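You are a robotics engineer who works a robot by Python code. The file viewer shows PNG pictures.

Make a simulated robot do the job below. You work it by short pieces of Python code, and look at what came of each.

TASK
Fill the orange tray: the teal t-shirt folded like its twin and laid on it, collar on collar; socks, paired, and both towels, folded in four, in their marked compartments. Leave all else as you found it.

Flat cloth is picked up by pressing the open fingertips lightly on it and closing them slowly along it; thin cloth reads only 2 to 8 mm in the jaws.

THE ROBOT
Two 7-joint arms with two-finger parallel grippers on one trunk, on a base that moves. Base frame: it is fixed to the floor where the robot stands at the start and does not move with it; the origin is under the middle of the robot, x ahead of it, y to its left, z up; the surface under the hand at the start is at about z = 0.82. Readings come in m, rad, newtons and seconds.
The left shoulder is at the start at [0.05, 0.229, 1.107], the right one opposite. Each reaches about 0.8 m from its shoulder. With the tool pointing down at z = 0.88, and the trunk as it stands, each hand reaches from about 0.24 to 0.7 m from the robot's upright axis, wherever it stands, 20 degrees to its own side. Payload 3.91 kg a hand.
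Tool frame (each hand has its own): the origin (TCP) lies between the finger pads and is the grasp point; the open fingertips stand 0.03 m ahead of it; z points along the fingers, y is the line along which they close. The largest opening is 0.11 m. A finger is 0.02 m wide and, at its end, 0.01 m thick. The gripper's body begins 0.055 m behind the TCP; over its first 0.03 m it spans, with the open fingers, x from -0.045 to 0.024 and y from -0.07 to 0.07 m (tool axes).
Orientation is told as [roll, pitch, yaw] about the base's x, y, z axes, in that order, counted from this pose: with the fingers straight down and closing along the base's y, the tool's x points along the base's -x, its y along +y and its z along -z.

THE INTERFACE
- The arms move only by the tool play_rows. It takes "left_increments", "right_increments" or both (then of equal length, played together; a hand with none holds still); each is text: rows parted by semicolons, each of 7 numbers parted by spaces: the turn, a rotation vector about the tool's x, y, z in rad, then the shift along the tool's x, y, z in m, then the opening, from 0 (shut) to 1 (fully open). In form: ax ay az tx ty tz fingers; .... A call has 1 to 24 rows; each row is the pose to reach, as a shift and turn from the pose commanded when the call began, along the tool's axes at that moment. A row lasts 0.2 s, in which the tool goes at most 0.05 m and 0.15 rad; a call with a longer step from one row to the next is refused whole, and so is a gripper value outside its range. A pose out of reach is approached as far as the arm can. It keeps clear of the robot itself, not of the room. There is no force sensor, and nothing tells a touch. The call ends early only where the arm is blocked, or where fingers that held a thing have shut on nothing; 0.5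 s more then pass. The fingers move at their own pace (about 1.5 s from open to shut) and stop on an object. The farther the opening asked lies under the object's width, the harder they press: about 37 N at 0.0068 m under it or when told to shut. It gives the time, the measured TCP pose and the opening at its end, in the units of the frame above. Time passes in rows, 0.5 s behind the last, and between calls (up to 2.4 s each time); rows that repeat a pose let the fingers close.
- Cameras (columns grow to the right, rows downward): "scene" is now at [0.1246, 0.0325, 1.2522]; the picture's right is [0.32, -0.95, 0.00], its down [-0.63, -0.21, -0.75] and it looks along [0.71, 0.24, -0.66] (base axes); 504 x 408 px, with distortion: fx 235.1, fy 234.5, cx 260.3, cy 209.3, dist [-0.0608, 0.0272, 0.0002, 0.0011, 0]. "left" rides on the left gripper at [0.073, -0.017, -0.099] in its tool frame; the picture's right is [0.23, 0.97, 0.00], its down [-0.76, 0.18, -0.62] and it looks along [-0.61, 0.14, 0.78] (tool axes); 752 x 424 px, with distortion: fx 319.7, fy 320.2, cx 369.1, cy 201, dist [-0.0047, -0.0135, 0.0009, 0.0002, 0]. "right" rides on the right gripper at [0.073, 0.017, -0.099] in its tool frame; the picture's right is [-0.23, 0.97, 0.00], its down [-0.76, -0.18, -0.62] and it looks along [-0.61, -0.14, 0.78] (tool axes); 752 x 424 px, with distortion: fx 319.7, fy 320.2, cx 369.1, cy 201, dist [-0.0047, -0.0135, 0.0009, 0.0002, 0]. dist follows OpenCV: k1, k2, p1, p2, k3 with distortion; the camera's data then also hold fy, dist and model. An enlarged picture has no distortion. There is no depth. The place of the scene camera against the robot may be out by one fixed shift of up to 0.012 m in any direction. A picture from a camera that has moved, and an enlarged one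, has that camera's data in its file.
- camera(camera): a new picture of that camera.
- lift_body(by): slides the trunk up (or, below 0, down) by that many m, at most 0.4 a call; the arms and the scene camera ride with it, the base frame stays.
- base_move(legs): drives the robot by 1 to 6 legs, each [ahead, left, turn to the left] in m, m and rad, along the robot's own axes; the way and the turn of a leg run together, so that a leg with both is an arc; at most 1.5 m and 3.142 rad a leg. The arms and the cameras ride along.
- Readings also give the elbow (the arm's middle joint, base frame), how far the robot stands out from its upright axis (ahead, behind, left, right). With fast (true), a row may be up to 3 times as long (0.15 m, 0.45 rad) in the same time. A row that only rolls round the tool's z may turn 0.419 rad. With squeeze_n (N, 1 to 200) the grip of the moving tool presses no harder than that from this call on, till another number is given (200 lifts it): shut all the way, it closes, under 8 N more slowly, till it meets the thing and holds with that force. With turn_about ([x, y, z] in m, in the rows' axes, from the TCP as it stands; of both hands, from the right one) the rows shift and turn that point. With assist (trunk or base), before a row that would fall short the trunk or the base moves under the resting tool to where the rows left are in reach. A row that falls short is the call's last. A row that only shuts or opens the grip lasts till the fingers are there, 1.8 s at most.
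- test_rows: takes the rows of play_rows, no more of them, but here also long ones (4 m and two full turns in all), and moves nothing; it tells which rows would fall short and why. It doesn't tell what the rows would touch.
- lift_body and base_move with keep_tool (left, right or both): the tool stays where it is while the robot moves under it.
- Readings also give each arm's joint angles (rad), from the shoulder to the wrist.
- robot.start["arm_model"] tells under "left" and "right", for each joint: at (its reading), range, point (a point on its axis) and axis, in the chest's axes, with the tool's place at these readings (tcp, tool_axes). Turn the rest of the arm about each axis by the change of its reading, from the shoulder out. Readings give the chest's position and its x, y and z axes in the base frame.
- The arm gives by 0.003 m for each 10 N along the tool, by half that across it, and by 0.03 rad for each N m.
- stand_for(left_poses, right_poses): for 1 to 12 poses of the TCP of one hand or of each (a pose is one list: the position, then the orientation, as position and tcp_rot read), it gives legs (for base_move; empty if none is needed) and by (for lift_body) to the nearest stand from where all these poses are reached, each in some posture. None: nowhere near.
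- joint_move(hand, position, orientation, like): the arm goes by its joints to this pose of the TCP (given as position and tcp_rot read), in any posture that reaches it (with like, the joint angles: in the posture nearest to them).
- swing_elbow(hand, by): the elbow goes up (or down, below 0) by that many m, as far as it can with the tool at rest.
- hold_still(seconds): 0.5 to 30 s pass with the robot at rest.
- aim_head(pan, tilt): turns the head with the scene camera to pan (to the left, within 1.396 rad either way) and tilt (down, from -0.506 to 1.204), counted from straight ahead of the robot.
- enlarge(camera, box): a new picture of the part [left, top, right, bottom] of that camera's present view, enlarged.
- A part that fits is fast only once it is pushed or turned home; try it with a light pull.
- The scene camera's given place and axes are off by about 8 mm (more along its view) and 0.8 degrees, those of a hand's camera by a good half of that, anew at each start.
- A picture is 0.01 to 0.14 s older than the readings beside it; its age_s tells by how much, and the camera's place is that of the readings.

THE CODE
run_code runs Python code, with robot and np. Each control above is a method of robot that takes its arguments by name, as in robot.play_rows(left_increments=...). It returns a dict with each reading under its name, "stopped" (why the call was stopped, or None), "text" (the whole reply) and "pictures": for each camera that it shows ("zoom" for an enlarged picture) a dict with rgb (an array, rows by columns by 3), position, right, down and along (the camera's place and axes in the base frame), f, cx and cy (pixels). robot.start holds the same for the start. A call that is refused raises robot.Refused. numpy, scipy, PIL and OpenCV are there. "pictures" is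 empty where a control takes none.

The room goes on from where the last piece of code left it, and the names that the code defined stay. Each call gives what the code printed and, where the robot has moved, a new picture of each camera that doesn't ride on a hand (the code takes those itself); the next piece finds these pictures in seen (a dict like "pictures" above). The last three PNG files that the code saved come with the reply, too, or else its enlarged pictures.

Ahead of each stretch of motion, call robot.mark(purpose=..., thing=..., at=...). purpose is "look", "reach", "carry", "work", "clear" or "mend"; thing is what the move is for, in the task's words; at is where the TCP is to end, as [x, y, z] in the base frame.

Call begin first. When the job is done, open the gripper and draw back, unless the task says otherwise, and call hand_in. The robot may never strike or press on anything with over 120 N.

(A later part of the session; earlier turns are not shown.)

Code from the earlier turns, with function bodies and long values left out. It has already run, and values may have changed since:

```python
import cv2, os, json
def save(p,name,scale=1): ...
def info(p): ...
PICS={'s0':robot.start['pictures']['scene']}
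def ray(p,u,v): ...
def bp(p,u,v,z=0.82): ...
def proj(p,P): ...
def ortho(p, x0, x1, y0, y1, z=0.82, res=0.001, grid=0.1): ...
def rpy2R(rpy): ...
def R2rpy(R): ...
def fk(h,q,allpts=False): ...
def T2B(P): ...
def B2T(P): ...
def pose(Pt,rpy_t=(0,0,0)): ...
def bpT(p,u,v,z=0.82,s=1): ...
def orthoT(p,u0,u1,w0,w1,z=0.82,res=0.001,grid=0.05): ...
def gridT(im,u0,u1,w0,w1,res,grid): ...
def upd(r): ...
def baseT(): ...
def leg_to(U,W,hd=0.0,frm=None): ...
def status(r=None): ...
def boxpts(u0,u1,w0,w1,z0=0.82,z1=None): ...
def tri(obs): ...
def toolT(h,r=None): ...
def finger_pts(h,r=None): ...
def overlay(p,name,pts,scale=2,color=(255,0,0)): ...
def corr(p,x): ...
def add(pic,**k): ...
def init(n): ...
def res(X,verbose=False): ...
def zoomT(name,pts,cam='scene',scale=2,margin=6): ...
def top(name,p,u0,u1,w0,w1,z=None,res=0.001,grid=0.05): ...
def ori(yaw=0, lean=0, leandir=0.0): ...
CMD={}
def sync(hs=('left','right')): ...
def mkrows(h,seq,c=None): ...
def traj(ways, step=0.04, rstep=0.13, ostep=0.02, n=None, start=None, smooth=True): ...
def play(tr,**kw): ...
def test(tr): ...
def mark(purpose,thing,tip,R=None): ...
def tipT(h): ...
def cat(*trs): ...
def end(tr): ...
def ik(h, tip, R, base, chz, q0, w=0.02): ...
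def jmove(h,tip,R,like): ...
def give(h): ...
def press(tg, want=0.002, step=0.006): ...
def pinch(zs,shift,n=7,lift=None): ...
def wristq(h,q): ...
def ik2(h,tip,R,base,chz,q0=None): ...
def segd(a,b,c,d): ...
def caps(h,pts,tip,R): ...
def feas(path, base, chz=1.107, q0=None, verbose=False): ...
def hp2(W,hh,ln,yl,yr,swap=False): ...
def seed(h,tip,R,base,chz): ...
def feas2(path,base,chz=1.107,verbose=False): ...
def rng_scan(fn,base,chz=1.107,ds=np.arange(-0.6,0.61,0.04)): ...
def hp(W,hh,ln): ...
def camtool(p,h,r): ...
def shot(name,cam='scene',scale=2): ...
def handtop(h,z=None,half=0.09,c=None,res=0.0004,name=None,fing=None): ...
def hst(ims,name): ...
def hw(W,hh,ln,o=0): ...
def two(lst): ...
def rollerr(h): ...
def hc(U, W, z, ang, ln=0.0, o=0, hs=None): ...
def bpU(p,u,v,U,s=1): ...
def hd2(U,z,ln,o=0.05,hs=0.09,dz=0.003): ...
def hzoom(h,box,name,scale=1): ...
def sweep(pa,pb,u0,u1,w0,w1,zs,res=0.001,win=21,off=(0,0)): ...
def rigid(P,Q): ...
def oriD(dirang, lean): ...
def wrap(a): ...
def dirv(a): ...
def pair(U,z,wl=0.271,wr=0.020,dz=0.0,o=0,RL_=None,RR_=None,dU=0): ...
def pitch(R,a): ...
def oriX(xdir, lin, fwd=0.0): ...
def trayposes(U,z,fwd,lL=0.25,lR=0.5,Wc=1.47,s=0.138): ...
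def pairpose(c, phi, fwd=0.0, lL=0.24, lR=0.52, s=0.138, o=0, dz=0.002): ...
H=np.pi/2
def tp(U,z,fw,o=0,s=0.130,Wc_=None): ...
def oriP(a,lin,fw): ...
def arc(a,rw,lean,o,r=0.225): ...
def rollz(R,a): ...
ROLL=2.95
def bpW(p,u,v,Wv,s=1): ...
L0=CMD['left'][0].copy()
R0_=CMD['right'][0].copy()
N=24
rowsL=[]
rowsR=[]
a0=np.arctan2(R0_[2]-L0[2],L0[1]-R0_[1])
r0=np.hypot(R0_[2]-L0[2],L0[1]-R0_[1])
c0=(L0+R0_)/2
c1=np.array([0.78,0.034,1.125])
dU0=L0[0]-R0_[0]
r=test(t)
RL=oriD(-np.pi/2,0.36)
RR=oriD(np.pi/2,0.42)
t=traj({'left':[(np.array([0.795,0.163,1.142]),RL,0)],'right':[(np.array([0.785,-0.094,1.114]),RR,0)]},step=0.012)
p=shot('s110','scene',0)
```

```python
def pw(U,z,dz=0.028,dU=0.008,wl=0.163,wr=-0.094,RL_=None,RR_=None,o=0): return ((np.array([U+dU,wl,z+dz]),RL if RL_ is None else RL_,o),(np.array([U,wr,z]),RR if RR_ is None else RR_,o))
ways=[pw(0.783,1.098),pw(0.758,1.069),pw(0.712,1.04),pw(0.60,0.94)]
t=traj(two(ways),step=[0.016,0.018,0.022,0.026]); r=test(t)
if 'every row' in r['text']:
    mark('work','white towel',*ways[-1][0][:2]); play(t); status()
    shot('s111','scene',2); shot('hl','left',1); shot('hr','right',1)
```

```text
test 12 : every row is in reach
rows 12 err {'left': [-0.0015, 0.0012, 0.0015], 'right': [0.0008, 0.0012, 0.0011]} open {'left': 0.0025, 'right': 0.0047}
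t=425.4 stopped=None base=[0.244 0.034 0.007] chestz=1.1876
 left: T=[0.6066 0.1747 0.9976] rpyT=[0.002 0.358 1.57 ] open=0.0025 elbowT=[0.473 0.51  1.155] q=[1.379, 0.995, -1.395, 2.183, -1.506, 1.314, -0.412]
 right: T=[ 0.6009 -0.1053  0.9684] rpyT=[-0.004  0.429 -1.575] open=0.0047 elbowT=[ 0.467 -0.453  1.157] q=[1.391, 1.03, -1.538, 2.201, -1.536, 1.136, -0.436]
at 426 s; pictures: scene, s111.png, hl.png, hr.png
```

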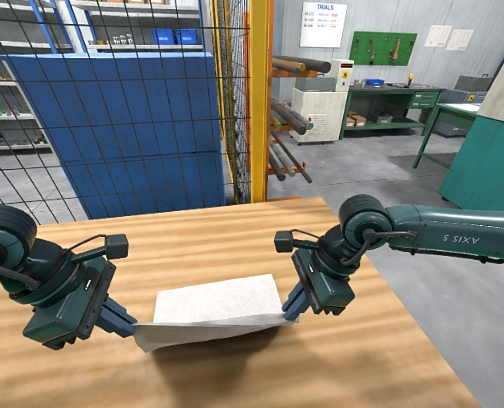

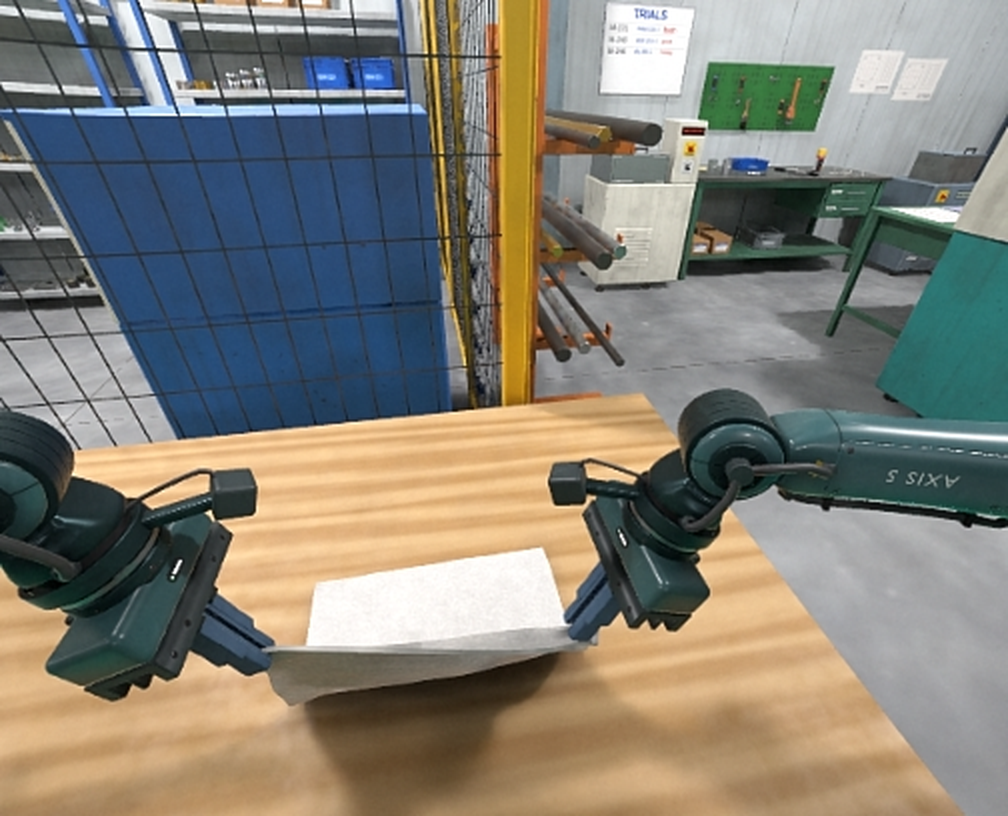

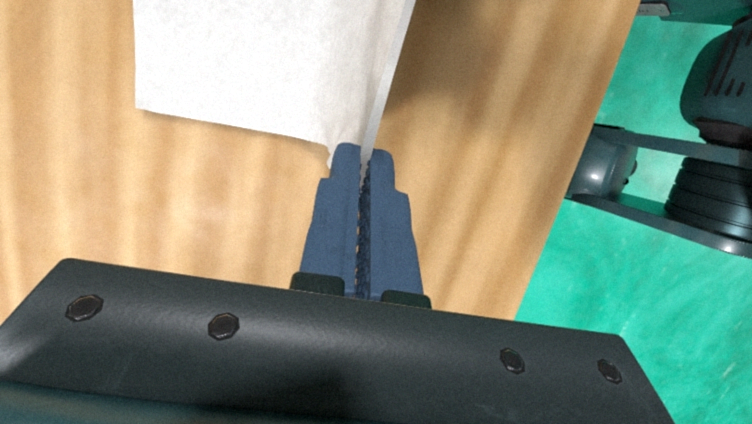

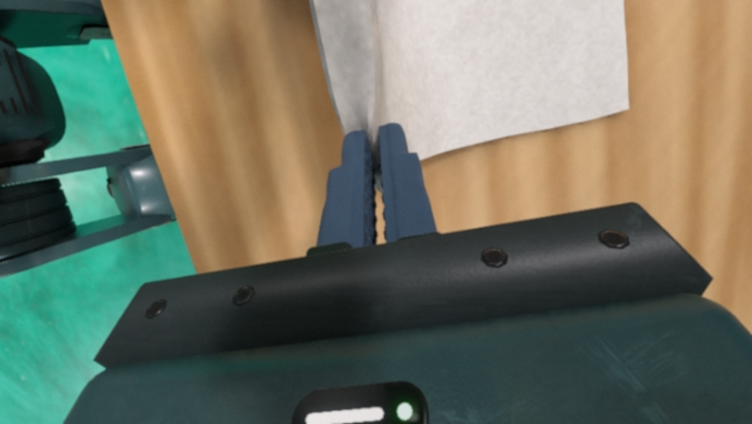

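```python
p=PICS['s111']
print('scene',bpT(p,316,583,0.821,2).round(4),bpT(p,542,548,0.821,2).round(4))
print('hl',bpT(PICS['hl'],137,107,0.823).round(4),bpT(PICS['hl'],300,139,0.823).round(4),bpT(PICS['hl'],133,3,0.823).round(4))
print('hr',bpT(PICS['hr'],629,109,0.821).round(4),bpT(PICS['hr'],450,151,0.821).round(4),bpT(PICS['hr'],624,3,0.821).round(4))
a=zoomT('g1',boxpts(0.58,0.63,0.12,0.20,0.94,1.0),scale=0)
b_=zoomT('g2',boxpts(0.57,0.62,-0.13,-0.05,0.91,0.97),scale=0)
hst([cv2.resize(a['rgb'],None,fx=1.4,fy=1.4),cv2.resize(b_['rgb'],None,fx=1.4,fy=1.4)],'a')
```

```text
scene [0.7885 0.1855 0.821 ] [ 0.7901 -0.1104  0.821 ]
hl [0.7843 0.1834 0.823 ] [0.6503 0.1827 0.823 ] [0.7886 0.1064 0.823 ]
hr [ 0.7865 -0.1105  0.821 ] [ 0.6493 -0.1156  0.821 ] [ 0.7864 -0.035   0.821 ]
at 426 s; pictures: a.png
```

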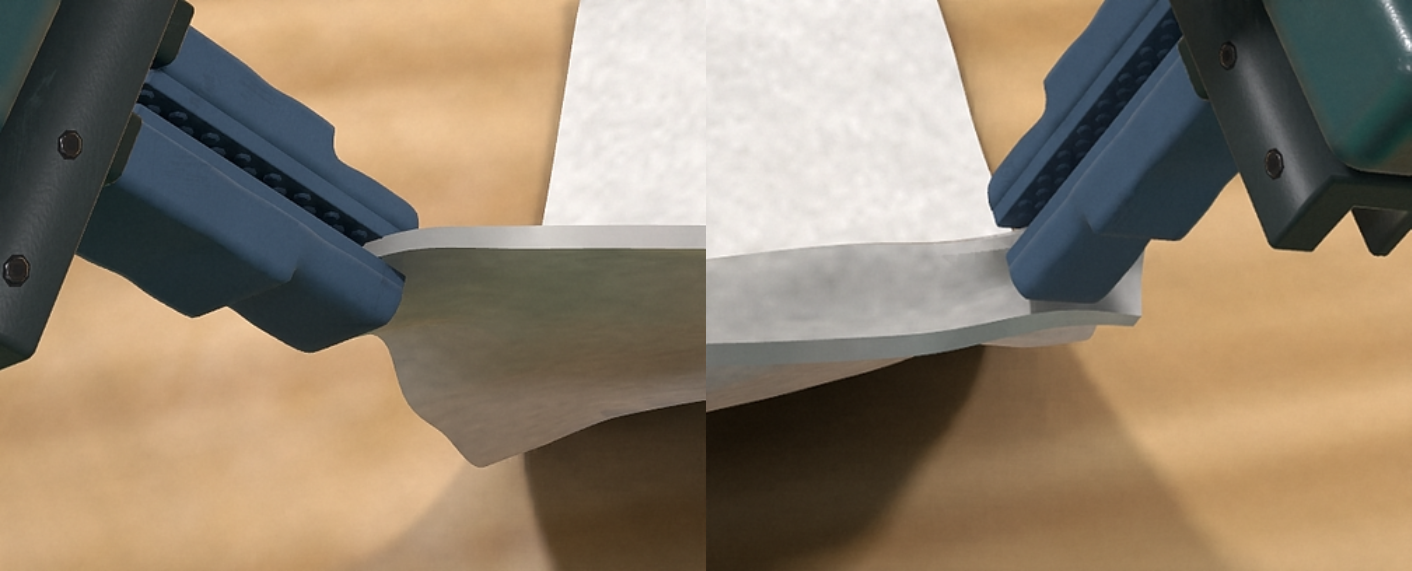

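```python
RL2=pitch(RL,0.3); RR2=pitch(RR,0.25)
ways=[((np.array([0.655,0.166,0.947]),pitch(RL,0.05),0),(np.array([0.642,-0.092,0.920]),pitch(RR,0.05),0)),
      ((np.array([0.718,0.168,0.89]),pitch(RL,0.2),0),(np.array([0.692,-0.091,0.875]),pitch(RR,0.17),0)),
      ((np.array([0.757,0.169,0.847]),RL2,0),(np.array([0.726,-0.091,0.843]),RR2,0))]
t=traj(two(ways),step=[0.024,0.024,0.018]); r=test(t)
if 'every row' in r['text']:
    mark('work','white towel',*ways[-1][0][:2]); play(t); status()
    zoomT('w10',boxpts(0.60,0.82,-0.15,0.22,0.817,0.86))
    zl=hzoom('left',[200,0,600,260],'zl',0); zr=hzoom('right',[160,0,560,240],'zr',0)
    a=orthoT(zl,0.61,0.81,0.05,0.22,z=0.826,res=0.0004,grid=0.02); b_=orthoT(zr,0.61,0.81,-0.14,0.03,z=0.826,res=0.0004,grid=0.02)
    hst([a,b_],'a')
```

```text
test 10 : every row is in reach
rows 10 err {'left': [-0.0018, 0.0006, 0.0014], 'right': [0.0005, 0.0021, 0.0011]} open {'left': 0.0025, 'right': 0.0047}
t=428.6 stopped=None base=[0.244 0.034 0.007] chestz=1.1877
 left: T=[0.7635 0.1802 0.8752] rpyT=[0.319 0.344 1.677] open=0.0025 elbowT=[0.559 0.392 1.103] q=[1.258, 0.499, -1.475, 1.075, -1.319, 1.452, -1.012]
 right: T=[ 0.7333 -0.1011  0.8707] rpyT=[-0.269  0.407 -1.675] open=0.0047 elbowT=[ 0.546 -0.359  1.11 ] q=[1.272, 0.613, -1.569, 1.321, -1.274, 1.267, -0.922]
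at 429 s; pictures: scene, w10.png, a.png
```

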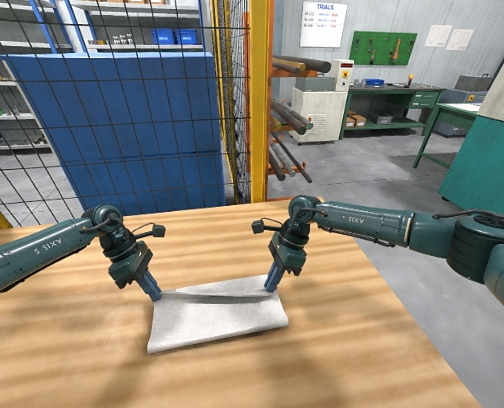

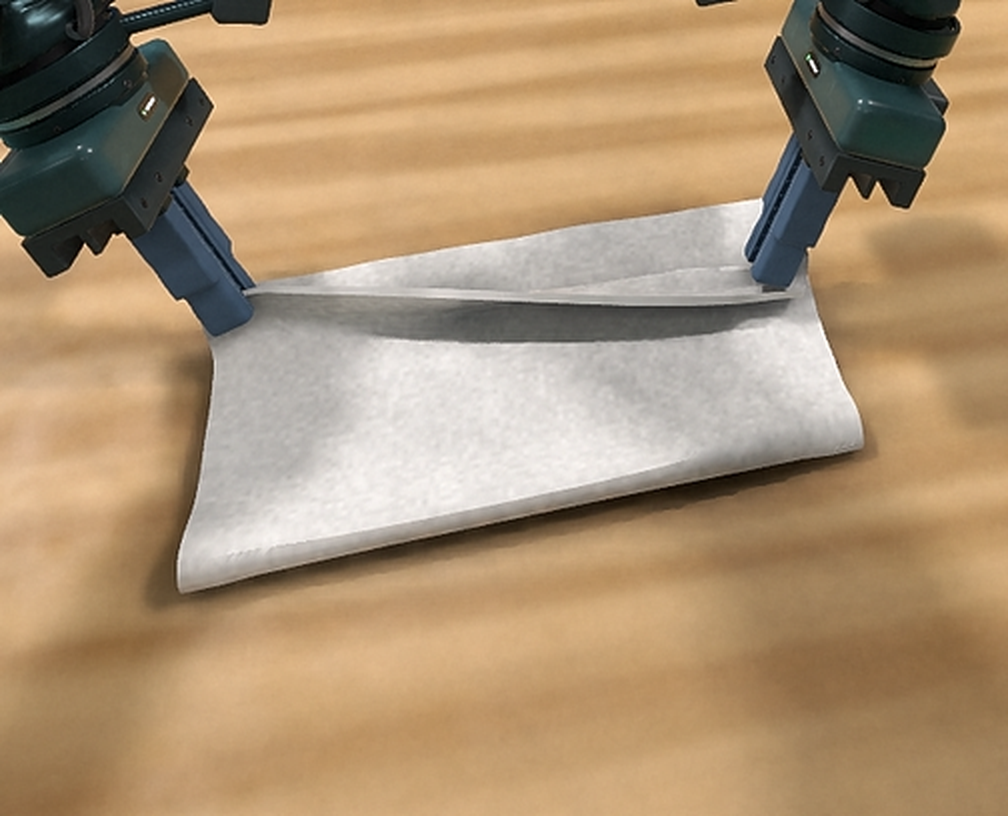

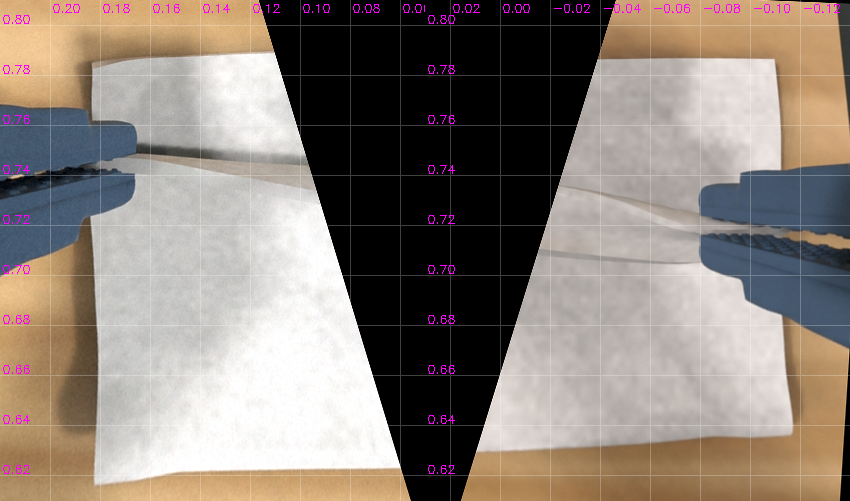

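```python
L0=CMD['left'][0].copy(); R0_=CMD['right'][0].copy()
ways=[((L0+[0.005,0,-0.002],RL2,0.002),(R0_+[0.004,0,-0.002],RR2,0.004)),
      ((L0+[0.008,0,-0.004],RL2,0.014),(R0_+[0.008,0,-0.003],RR2,0.016)),
      ((L0+[0.012,0,-0.005],RL2,0.022),(R0_+[0.013,0,-0.004],RR2,0.024)),
      ((L0+[0.045,0.0,-0.004],pitch(RL,0.1),0.024),(R0_+[0.075,0.0,-0.004],pitch(RR,0.1),0.024)),
      ((L0+[0.05,-0.003,0.055],oriD(-1.8,0.3),0.035),(R0_+[0.075,0.0,0.06],oriD(1.35,0.45),0.035))]
t=traj(two(ways),step=[0.01,0.01,0.01,0.016,0.03],ostep=0.01)
r=test(t)
if 'every row' in r['text']:
    mark('clear','white towel',*ways[-1][0][:2]); play(t); status()
    zoomT('w10',boxpts(0.60,0.82,-0.15,0.22,0.817,0.86)); shot('hl','left',1); shot('hr','right',1)
```

```text
test 9 : every row is in reach
rows 9 err {'left': [-0.0004, 0.0013, 0.0012], 'right': [0.0008, 0.0007, 0.0016]} open {'left': 0.0356, 'right': 0.0353}
t=430.8 stopped=None base=[0.244 0.034 0.007] chestz=1.1876
 left: T=[0.8086 0.1758 0.9319] rpyT=[-0.002  0.297  1.34 ] open=0.0356 elbowT=[0.568 0.391 1.136] q=[1.379, 0.496, -1.471, 1.134, -1.45, 1.395, -1.204]
 right: T=[ 0.7988 -0.1031  0.9315] rpyT=[ 0.002  0.455 -1.791] open=0.0353 elbowT=[ 0.546 -0.371  1.138] q=[1.375, 0.656, -1.534, 1.386, -1.422, 1.096, -0.696]
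at 431 s; pictures: scene, w10.png, hl.png, hr.png
```

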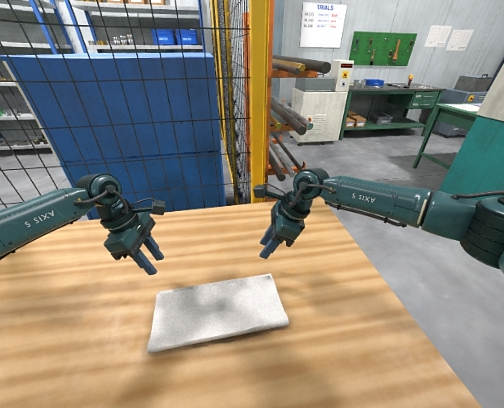

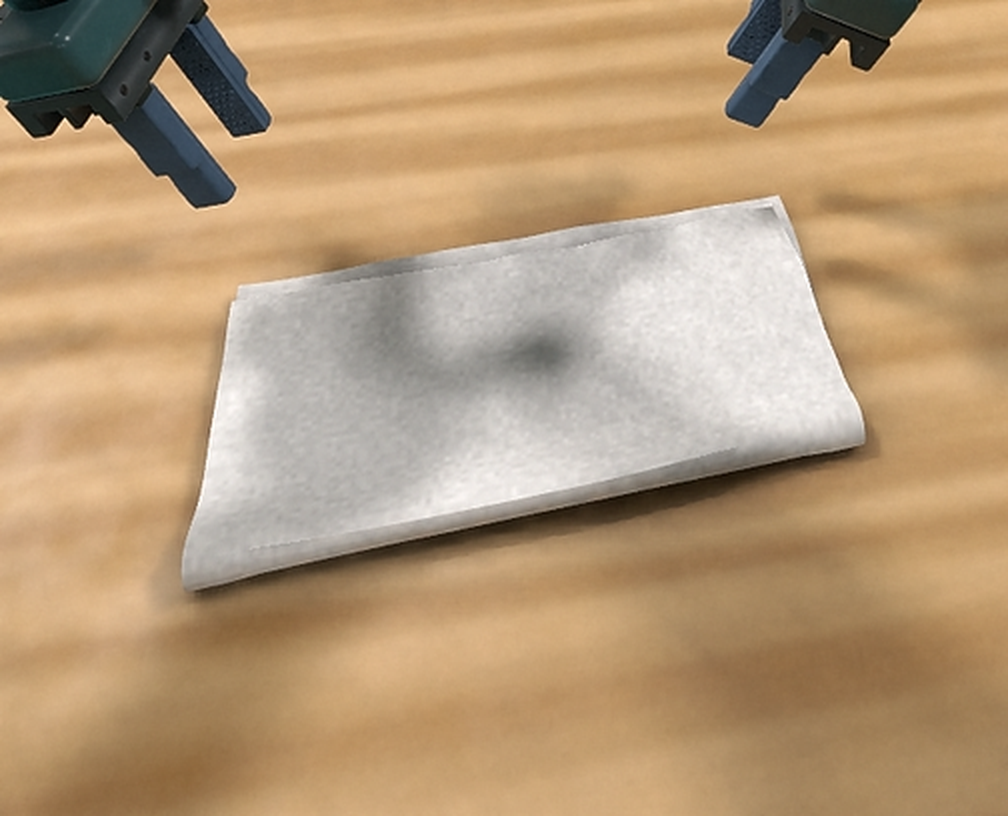

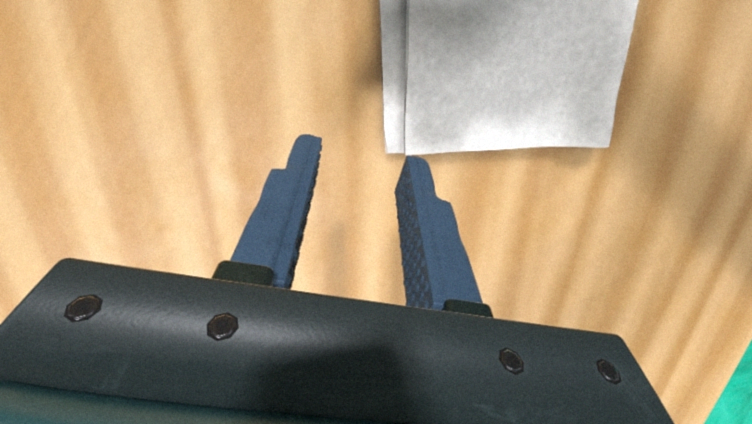

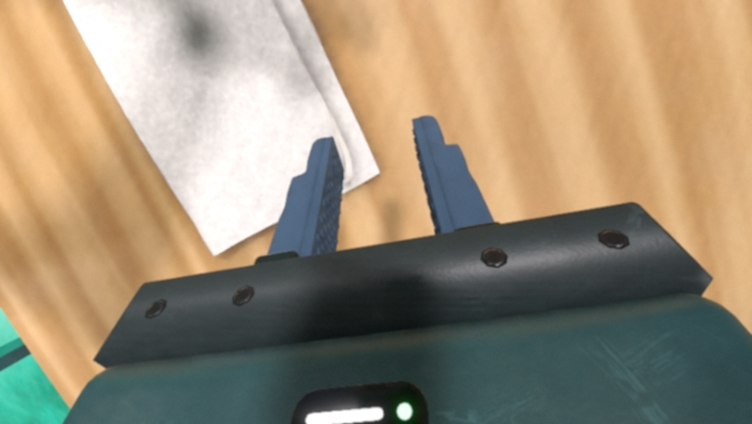

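```python
p=PICS['w10']
for nm,(u,v,z) in dict(FLlow=(238,286,0.821),FL=(232,302,0.825),FR=(772,207,0.826),FRlow=(778,197,0.821),NL=(186,580,0.828),NR=(864,436,0.828),NM=(560,505,0.824)).items(): print(nm,bpT(p,u,v,z,2).round(4))
print('hl',bpT(PICS['hl'],386,153,0.824).round(4),bpT(PICS['hl'],406,153,0.827).round(4),bpT(PICS['hl'],609,147,0.83).round(4),bpT(PICS['hl'],637,3,0.828).round(4))
print('hr',bpT(PICS['hr'],380,173,0.821).round(4),bpT(PICS['hr'],214,255,0.83).round(4),bpT(PICS['hr'],65,3,0.825).round(4),bpT(PICS['hr'],275,3,0.825).round(4))
b=baseT()
for lL,lR in ((0.3,0.68),(0.34,0.7),(0.38,0.66),(0.28,0.78)):
  for chz in (1.187,1.12,1.08):
    print(lL,lR,chz,feas2([{'left':([0.746,0.035,0.83],oriD(np.pi,lL)),'right':([0.663,0.035,0.83],oriD(0,lR))}],b,chz))
```

```text
FLlow [0.7885 0.1856 0.821 ]
FL [0.776  0.1858 0.825 ]
FR [ 0.7807 -0.1037  0.826 ]
FRlow [ 0.7908 -0.1098  0.821 ]
NL [0.6385 0.1828 0.828 ]
NR [ 0.6424 -0.1151  0.828 ]
NM [0.6406 0.0268 0.824 ]
hl [0.7865 0.1825 0.824 ] [0.7731 0.1821 0.827 ] [0.6291 0.1802 0.83  ] [0.6324 0.0907 0.828 ]
hr [ 0.789  -0.1102  0.821 ] [ 0.6419 -0.1156  0.83  ] [0.6299 0.0983 0.825 ] [0.7719 0.0232 0.825 ]
0.3 0.68 1.187 (np.float64(0.0002), np.float64(0.01), np.float64(0.019))
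0.3 0.68 1.12 (np.float64(0.0), np.float64(0.11), np.float64(0.019))
0.3 0.68 1.08 (np.float64(0.0), np.float64(0.14), np.float64(0.019))
0.34 0.7 1.187 (np.float64(0.0003), np.float64(0.01), np.float64(0.028))
0.34 0.7 1.12 (np.float64(0.0), np.float64(0.09), np.float64(0.028))
0.34 0.7 1.08 (np.float64(0.0), np.float64(0.14), np.float64(0.028))
0.38 0.66 1.187 (np.float64(0.0001), np.float64(0.01), np.float64(0.028))
0.38 0.66 1.12 (np.float64(0.0), np.float64(0.12), np.float64(0.028))
0.38 0.66 1.08 (np.float64(0.0), np.float64(0.15), np.float64(0.028))
0.28 0.78 1.187 (np.float64(0.0003), np.float64(0.01), np.float64(0.031))
0.28 0.78 1.12 (np.float64(0.0001), np.float64(0.02), np.float64(0.031))
0.28 0.78 1.08 (np.float64(0.0), np.float64(0.1), np.float64(0.031))
at 431 s; pictures: none, as the robot has not moved
```

```python
def umax(base,chz,fw,lL,lR,z=0.975,s=0.083,Wc_=1.468):
    out=[]
    for i,h in enumerate(('left','right')):
        lo,hi=0.9,1.1
        for k in range(6):
            m=(lo+hi)/2; x=pairpose([m,Wc_,z],np.pi/2,fw,lL=lL,lR=lR,s=s)[i]
            e=feas2([{h:x[:2]}],base,chz)
            if e[0]<0.001 and e[1]>0.03: lo=m
            else: hi=m
        out.append(round(lo,3))
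    return out
for Wb,hd in ((1.23,0.15),(1.22,0.2)):
  for chz in (1.12,1.08):
    for fw in (0.95,1.15):
        print(Wb,hd,chz,fw,umax([0.252,Wb,hd],chz,fw,0.34,0.68))
```

```text
1.23 0.15 1.12 0.95 [1.028, 1.009]
1.23 0.15 1.12 1.15 [1.047, 1.025]
1.23 0.15 1.08 0.95 [1.028, 1.012]
1.23 0.15 1.08 1.15 [1.05, 1.028]
1.22 0.2 1.12 0.95 [1.016, 1.019]
1.22 0.2 1.12 1.15 [1.034, 1.031]
1.22 0.2 1.08 0.95 [1.016, 1.022]
1.22 0.2 1.08 1.15 [1.034, 1.038]
at 431 s; pictures: none, as the robot has not moved
```

```python
aM=0.02; LL,LR=0.40,0.66
RL=oriD(np.pi+aM,LL); RR=oriD(aM,LR)
gL=np.array([0.748,0.036,0.835]); gR=np.array([0.664,0.034,0.835])
mark('reach','white towel',gL,RL)
upd(robot.lift_body(by=-0.09,keep_tool='both')); sync()
ways=[((np.array([0.795,0.125,0.895]),oriD(-2.4,0.35),0.05),(np.array([0.70,-0.045,0.895]),oriD(0.7,0.58),0.05)),
      ((gL+[0.005,0.002,0.022],RL,0.06),(gR+[-0.006,-0.002,0.022],RR,0.06))]
t=traj(two(ways),step=0.035,rstep=0.135)
print(feas2([{h:t[h][i][:2] for h in t} for i in range(len(t['left']))],baseT(),1.097))
tt=cat(t,traj({'left':[(gL-[0,0,0.012],RL,0.06)],'right':[(gR-[0,0,0.012],RR,0.06)]},start=end(t)))
r=test(tt)
if 'every row' in r['text']:
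    play(t); status()
    shot('hl','left',1); shot('hr','right',1)
    hst([handtop('left',0.828,0.17,res=0.0006),handtop('right',0.826,0.17,res=0.0006)],'a')
```

```text
(np.float64(0.0001), np.float64(0.18), np.float64(0.044))
test 12 : every row is in reach
rows 11 err {'left': [-0.0004, 0.0001, -0.0005], 'right': [0.0003, 0.0002, -0.0015]} open {'left': 0.0594, 'right': 0.0598}
t=435.6 stopped=None base=[0.244 0.034 0.007] chestz=1.098
 left: T=[0.7644 0.0384 0.8841] rpyT=[-0.004  0.403  0.017] open=0.0594 elbowT=[0.598 0.219 1.071] q=[1.478, -0.07, -1.506, 0.641, -1.408, 1.838, -2.388]
 right: T=[0.64   0.0319 0.8792] rpyT=[ 2.000e-03  6.600e-01 -3.123e+00] open=0.0598 elbowT=[ 0.592 -0.262  1.044] q=[1.398, 0.276, -1.669, 2.126, -2.426, 1.712, 1.812]
at 436 s; pictures: scene, hl.png, hr.png, a.png
```

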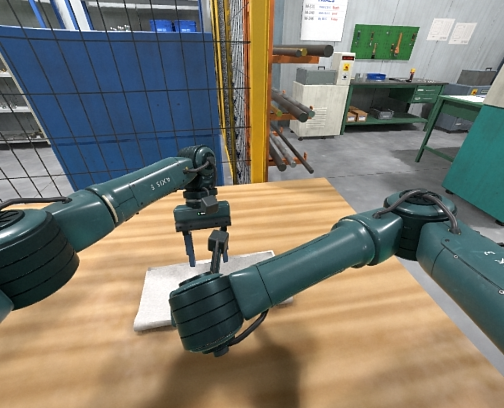

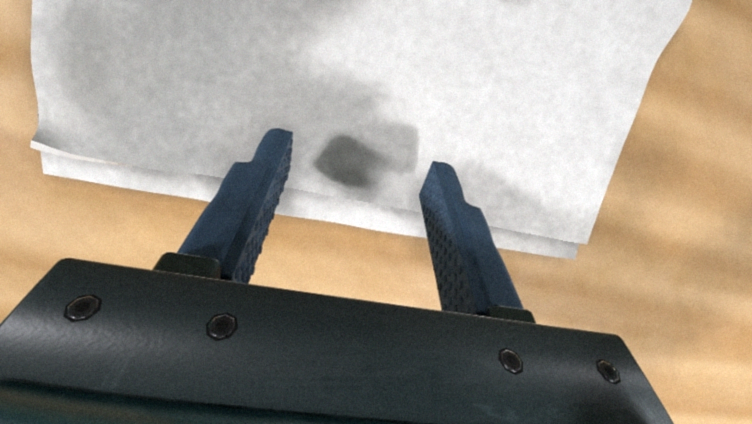

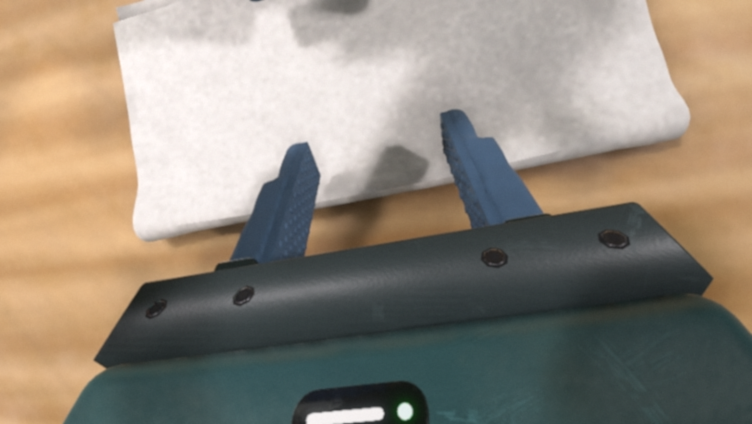

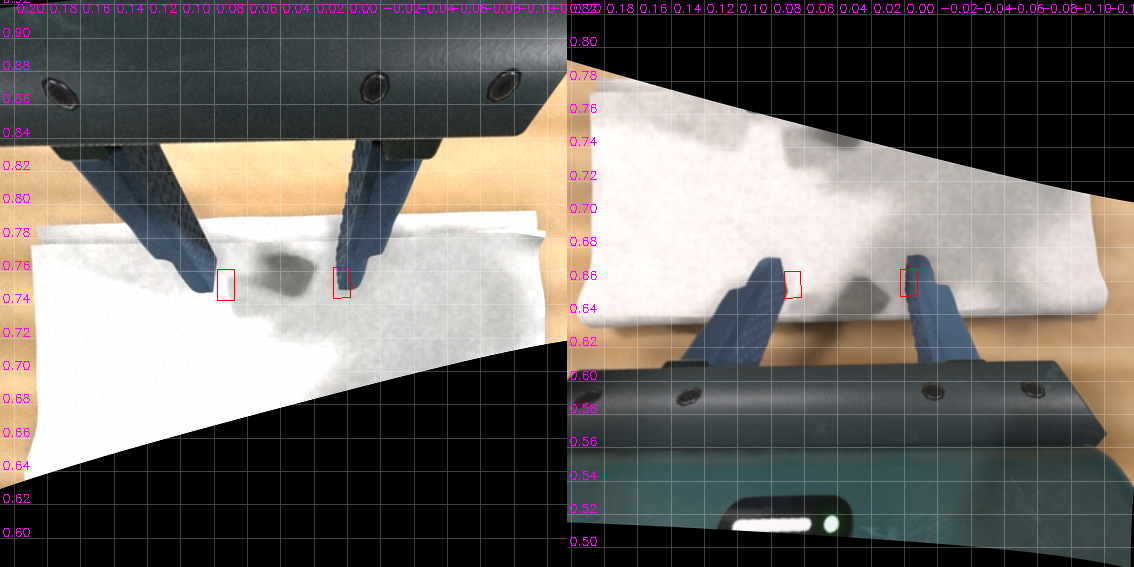

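```python
gL=np.array([0.749,0.036,0.8298]); gR=np.array([0.664,0.035,0.827])
t=traj({'left':[(gL+[0,0,0.011],RL,0.06),(gL,RL,0.06)],'right':[(gR+[0,0,0.011],RR,0.06),(gR,RR,0.06)]},step=[0.016,0.005])
play(t); print({h:give(h).round(4) for h in ('left','right')})
for k in range(2):
    low=[h for h in ('left','right') if give(h)<0.0022]
    if not low: break
    play(traj({h:[(CMD[h][0]-[0,0,0.002],CMD[h][1],CMD[h][2])] for h in low},n=1))
print({h:(tipT(h).round(4),give(h).round(4),rollerr(h)) for h in ('left','right')})
shot('hl','left',1); shot('hr','right',1)
```

```text
rows 4 err {'left': [-0.0006, -0.0002, 0.0034], 'right': [0.0007, 0.0001, 0.0029]} open {'left': 0.0594, 'right': 0.0598}
{'left': np.float64(0.0034), 'right': np.float64(0.0029)}
{'left': (array([0.7484, 0.0358, 0.8332]), np.float64(0.0034), array([-0.0037,  0.0029, -0.0014])), 'right': (array([0.6647, 0.0351, 0.8299]), np.float64(0.0029), array([ 0.0001, -0.007 , -0.0014]))}
at 437 s; pictures: scene, hl.png, hr.png
```

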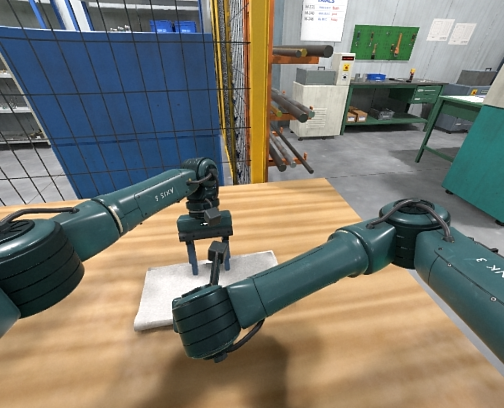

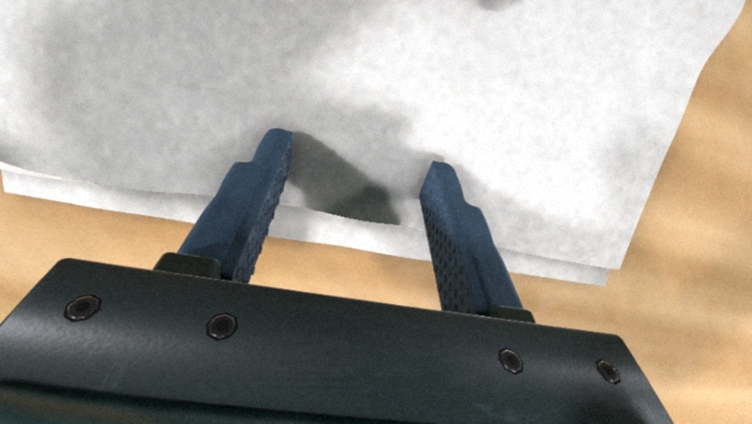

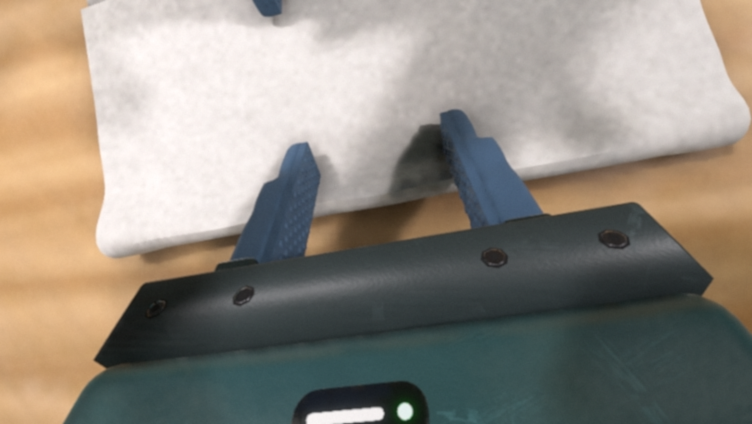

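```python
mark('work','white towel',CMD['left'][0]+[0,0,0.035],RL)
pinch({'left':0.8298,'right':0.8268},{'left':(-0.0008,0),'right':(0.0008,0)},n=12,lift={'left':[0,0,0.035],'right':[0,0,0.035]})
status()
shot('hl','left',1); shot('hr','right',1)
```

```text
rows 18 err {'left': [-0.0008, -0.0001, 0.0], 'right': [0.0004, 0.0, -0.0006]} open {'left': 0.0072, 'right': 0.0086}
t=441.7 stopped=None base=[0.244 0.034 0.007] chestz=1.0977
 left: T=[0.7593 0.0362 0.8924] rpyT=[-0.006  0.406  0.012] open=0.0072 elbowT=[0.599 0.225 1.074] q=[1.487, -0.052, -1.496, 0.689, -1.396, 1.847, -2.354]
 right: T=[0.6469 0.0348 0.8849] rpyT=[ 0.007  0.658 -3.121] open=0.0086 elbowT=[ 0.592 -0.261  1.045] q=[1.401, 0.269, -1.644, 2.1, -2.41, 1.714, 1.784]
at 442 s; pictures: scene, hl.png, hr.png
```

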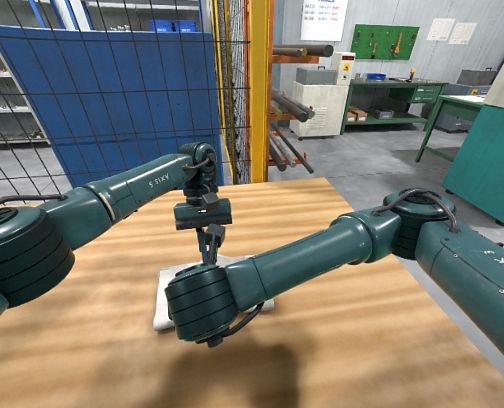

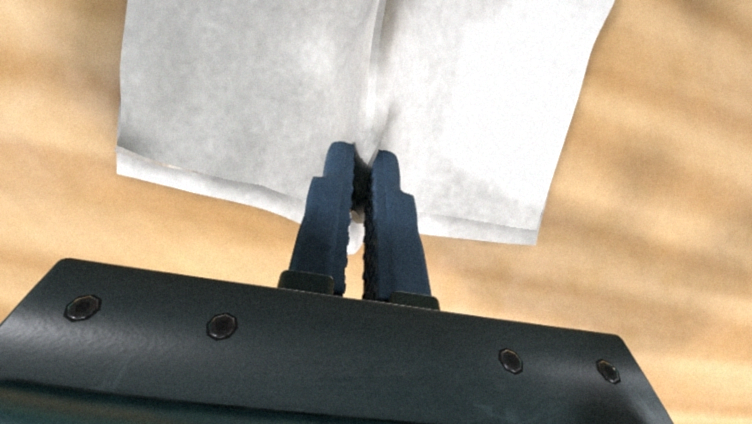

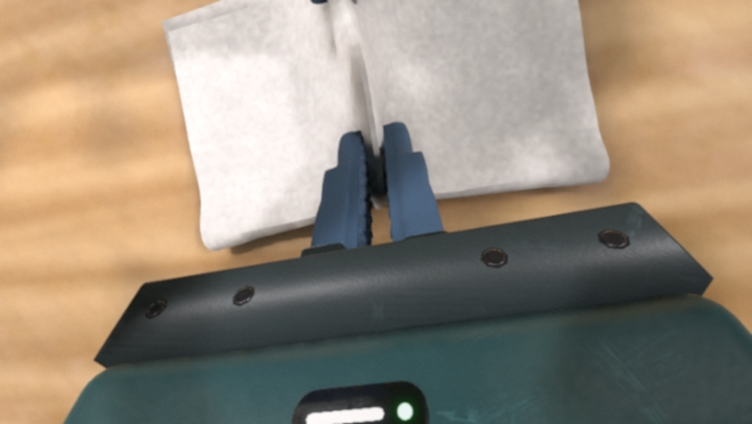

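```python
def pp(c,phi,fwd=0.0,o=0,s=0.082): return pairpose(c,phi,fwd,lL=LL,lR=LR,s=s,o=o,dz=0.003)
c0=(CMD['left'][0]+CMD['right'][0])/2
ways=[pp([c0[0],c0[1],0.915],aM),pp([c0[0]+0.003,c0[1]+0.003,0.965],aM+0.06),pp([0.725,0.06,1.0],0.38,0.03),pp([0.76,0.10,1.025],0.74,0.1),pp([0.795,0.14,1.035],1.08,0.2),pp([0.822,0.175,1.04],np.pi/2-0.18,0.3)]
t=traj(two(ways),step=0.03,rstep=0.11)
print(feas2([{h:t[h][i][:2] for h in t} for i in range(len(t['left']))],baseT(),1.098))
print([round(float(np.linalg.norm(a[0]-b[0])),4) for a,b in zip(t['left'],t['right'])])
r=test(t)
if 'every row' in r['text']:
    mark('carry','white towel',*ways[-1][0][:2]); play(t); status()
    zoomT('y7',boxpts(0.78,0.88,0.05,0.30,0.87,1.1)); shot('hl','left',1); shot('hr','right',1)
```

```text
(np.float64(0.0), np.float64(0.06), np.float64(0.03))
[0.0826, 0.0819, 0.082, 0.0819, 0.0816, 0.0819, 0.0823, 0.0823, 0.0821, 0.0821, 0.0821, 0.0821, 0.0821, 0.082, 0.082, 0.0821]
test 16 : every row is in reach
rows 16 err {'left': [-0.0004, -0.003, 0.0], 'right': [-0.0004, 0.0024, -0.0003]} open {'left': 0.0072, 'right': 0.0079}
t=445.5 stopped=None base=[0.244 0.034 0.007] chestz=1.0962
 left: T=[0.8234 0.2255 1.0679] rpyT=[-0.319  0.389  1.256] open=0.0072 elbowT=[0.533 0.446 1.15 ] q=[1.78, 0.703, -1.464, 1.25, -1.213, 1.435, -1.237]
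 right: T=[0.804  0.1201 1.0607] rpyT=[ 0.376  0.635 -1.526] open=0.0079 elbowT=[ 0.6   -0.241  1.119] q=[1.627, 0.202, -1.302, 1.326, -1.66, 1.134, -0.351]
at 446 s; pictures: scene, y7.png, hl.png, hr.png
```

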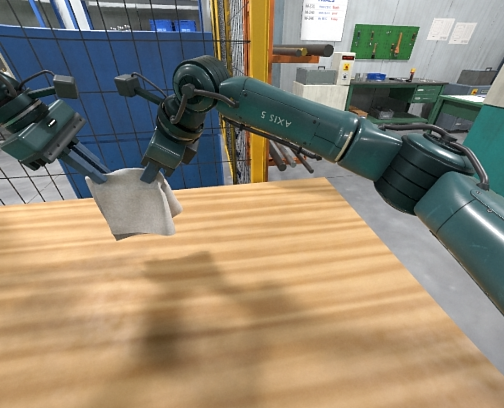

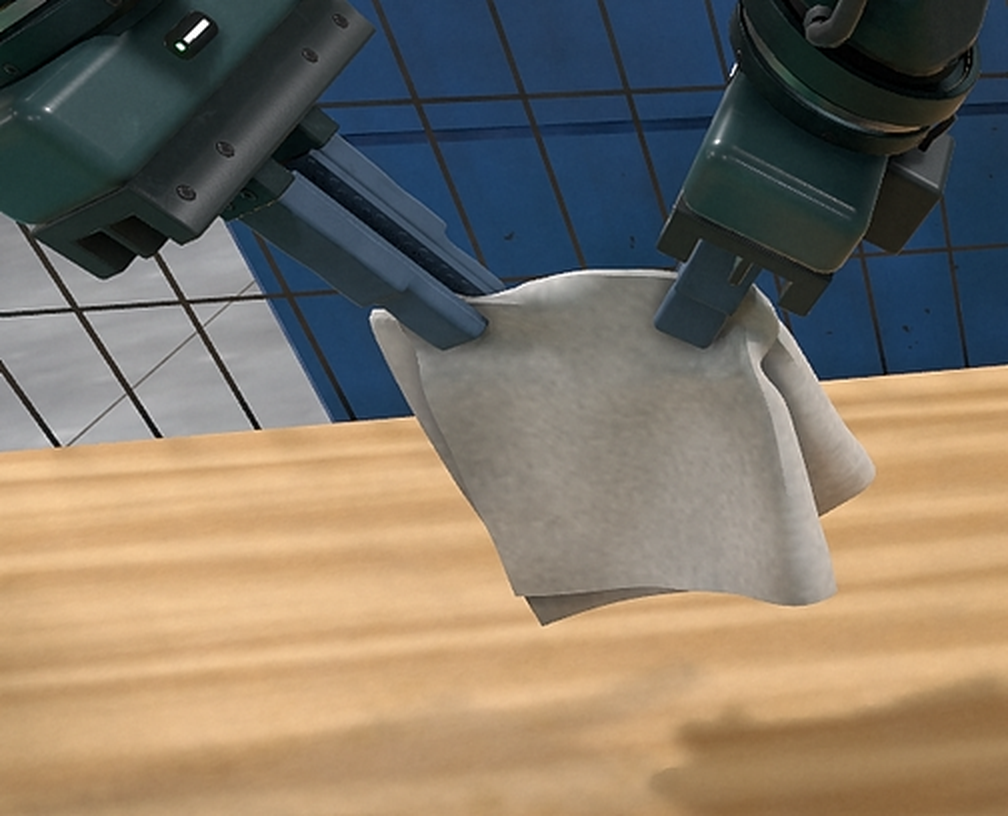

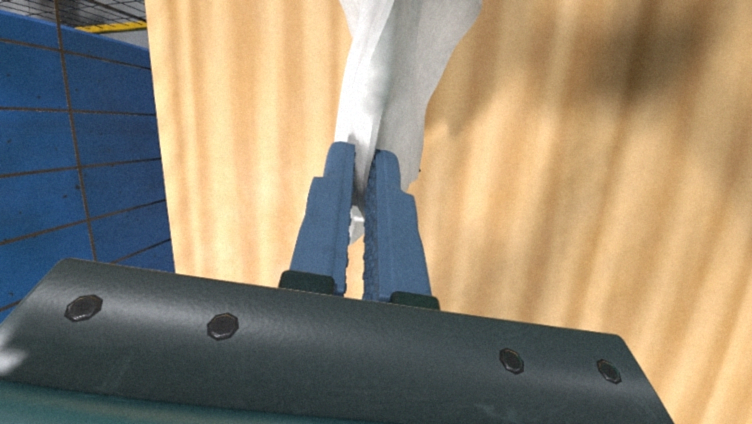

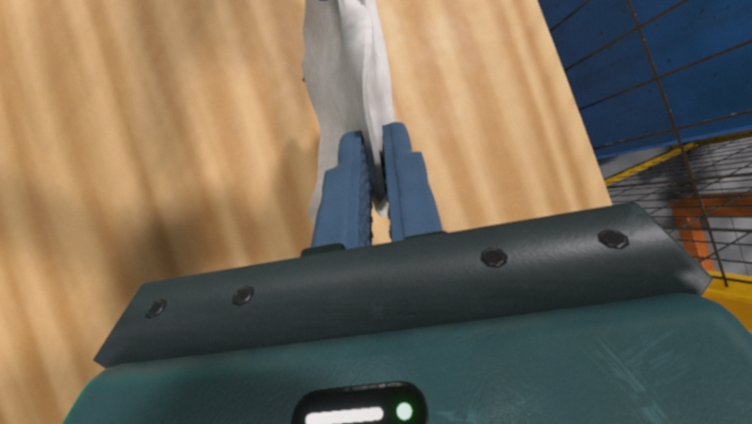

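```python
mark('carry','white towel',[0.80,1.51,1.04])
play(traj(two([pp([0.822,0.175,1.042],np.pi/2-0.18,0.3,s=0.075)]),n=1))
l1=leg_to(0.232,0.78,0.06); l2=leg_to(0.246,1.222,0.185,frm=[0.232,0.78,0.06])
upd(robot.aim_head(pan=0.12,tilt=0.66))
r=upd(robot.base_move(legs=[l1,l2])); sync(); print(r['stopped']); status()
shot('s112','scene',2); shot('hl','left',1); shot('hr','right',1)
```

```text
rows 1 err {'left': [-0.0002, -0.0002, -0.0009], 'right': [0.0007, 0.0, -0.0009]} open {'left': 0.0072, 'right': 0.0079}
None
t=459.1 stopped=None base=[0.247 1.221 0.181] chestz=1.0964
 left: T=[0.7866 1.5113 1.0686] rpyT=[-0.325  0.38   1.439] open=0.0072 elbowT=[0.462 1.679 1.151] q=[1.785, 0.705, -1.466, 1.264, -1.225, 1.429, -1.222]
 right: T=[0.7878 1.4069 1.0619] rpyT=[ 0.372  0.621 -1.353] open=0.0079 elbowT=[0.647 1.018 1.121] q=[1.635, 0.188, -1.304, 1.306, -1.658, 1.148, -0.358]
at 460 s; pictures: scene, s112.png, hl.png, hr.png
```

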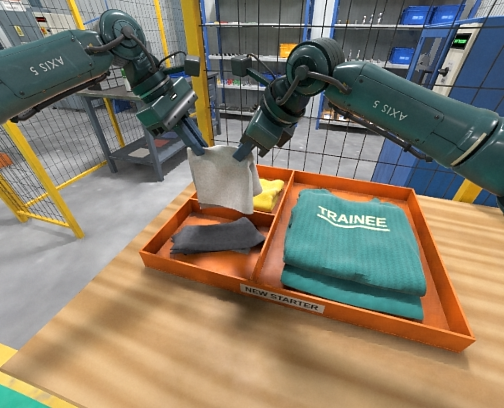

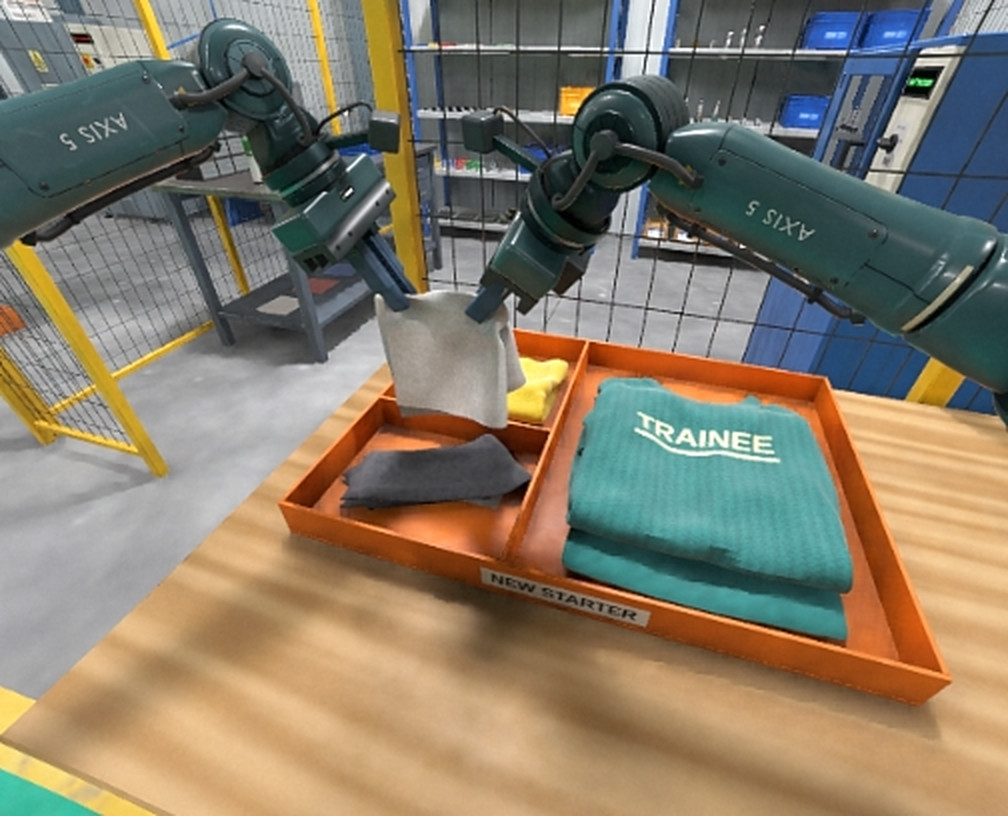

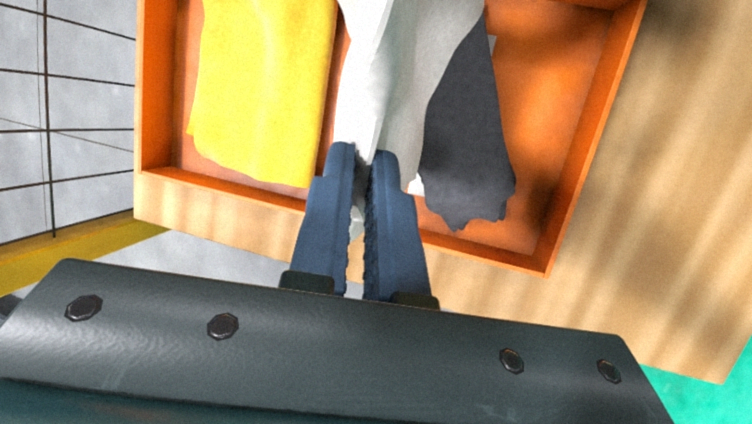

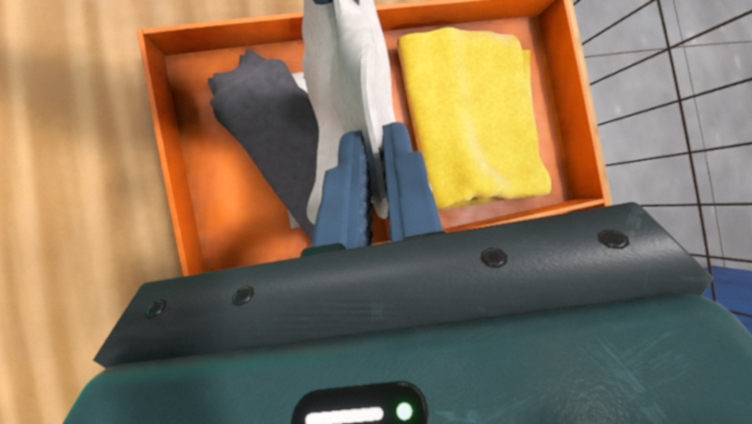

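```python
b=baseT(); Wc=1.463
print(umax(b,1.096,1.1,LL,LR,z=0.985,s=0.075,Wc_=Wc))
def tq(U,z,fw,o=0,s=0.075): return pairpose([U,Wc,z],H,fw,lL=LL,lR=LR,s=s,o=o,dz=0.003)
ways=[tq(0.87,1.04,0.52),tq(0.95,1.025,0.82),tq(1.008,1.0,1.08),tq(1.02,0.982,1.12)]
t=traj(two(ways),step=[0.03,0.03,0.025,0.012],rstep=0.1)
lay=[tq(0.985,0.968,0.9),tq(0.945,0.948,0.62),tq(0.915,0.91,0.46),tq(0.90,0.885,0.4)]
t2=traj(two(lay),step=0.015,rstep=0.09,start=end(t))
print([feas2([{'left':a[:2],'right':c[:2]}],b,1.096) for a,c in ways+lay])
r=test(cat(t,t2))
if 'every row' in r['text']:
    mark('carry','white towel',*lay[-1][0][:2]); play(t); status()
    zoomT('y8',boxpts(0.86,1.1,1.35,1.59,0.82,1.0)); shot('hl','left',1); shot('hr','right',1)
```

```text
[1.025, 1.025]
[(np.float64(0.0), np.float64(0.57), np.float64(0.024)), (np.float64(0.0), np.float64(0.5), np.float64(0.024)), (np.float64(0.0), np.float64(0.29), np.float64(0.024)), (np.float64(0.0), np.float64(0.16), np.float64(0.024)), (np.float64(0.0), np.float64(0.35), np.float64(0.024)), (np.float64(0.0), np.float64(0.35), np.float64(0.024)), (np.float64(0.0), np.float64(0.37), np.float64(0.024)), (np.float64(0.0), np.float64(0.41), np.float64(0.024))]
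test 21 : every row is in reach
rows 10 err {'left': [-0.0002, -0.0008, 0.0002], 'right': [-0.0005, -0.0006, -0.0004]} open {'left': 0.0068, 'right': 0.0076}
t=462.5 stopped=None base=[0.247 1.22  0.181] chestz=1.0964
 left: T=[0.9949 1.5114 0.9958] rpyT=[-1.15   0.171  1.207] open=0.0068 elbowT=[0.537 1.581 1.06 ] q=[1.426, 0.307, -1.187, 0.571, -1.276, 0.613, -2.11]
 right: T=[0.9983 1.4066 0.9906] rpyT=[ 1.199  0.27  -0.962] open=0.0076 elbowT=[0.631 1.1   1.064] q=[1.456, -0.077, -1.389, 0.504, -1.899, 0.349, -1.166]
at 463 s; pictures: scene, y8.png, hl.png, hr.png
```

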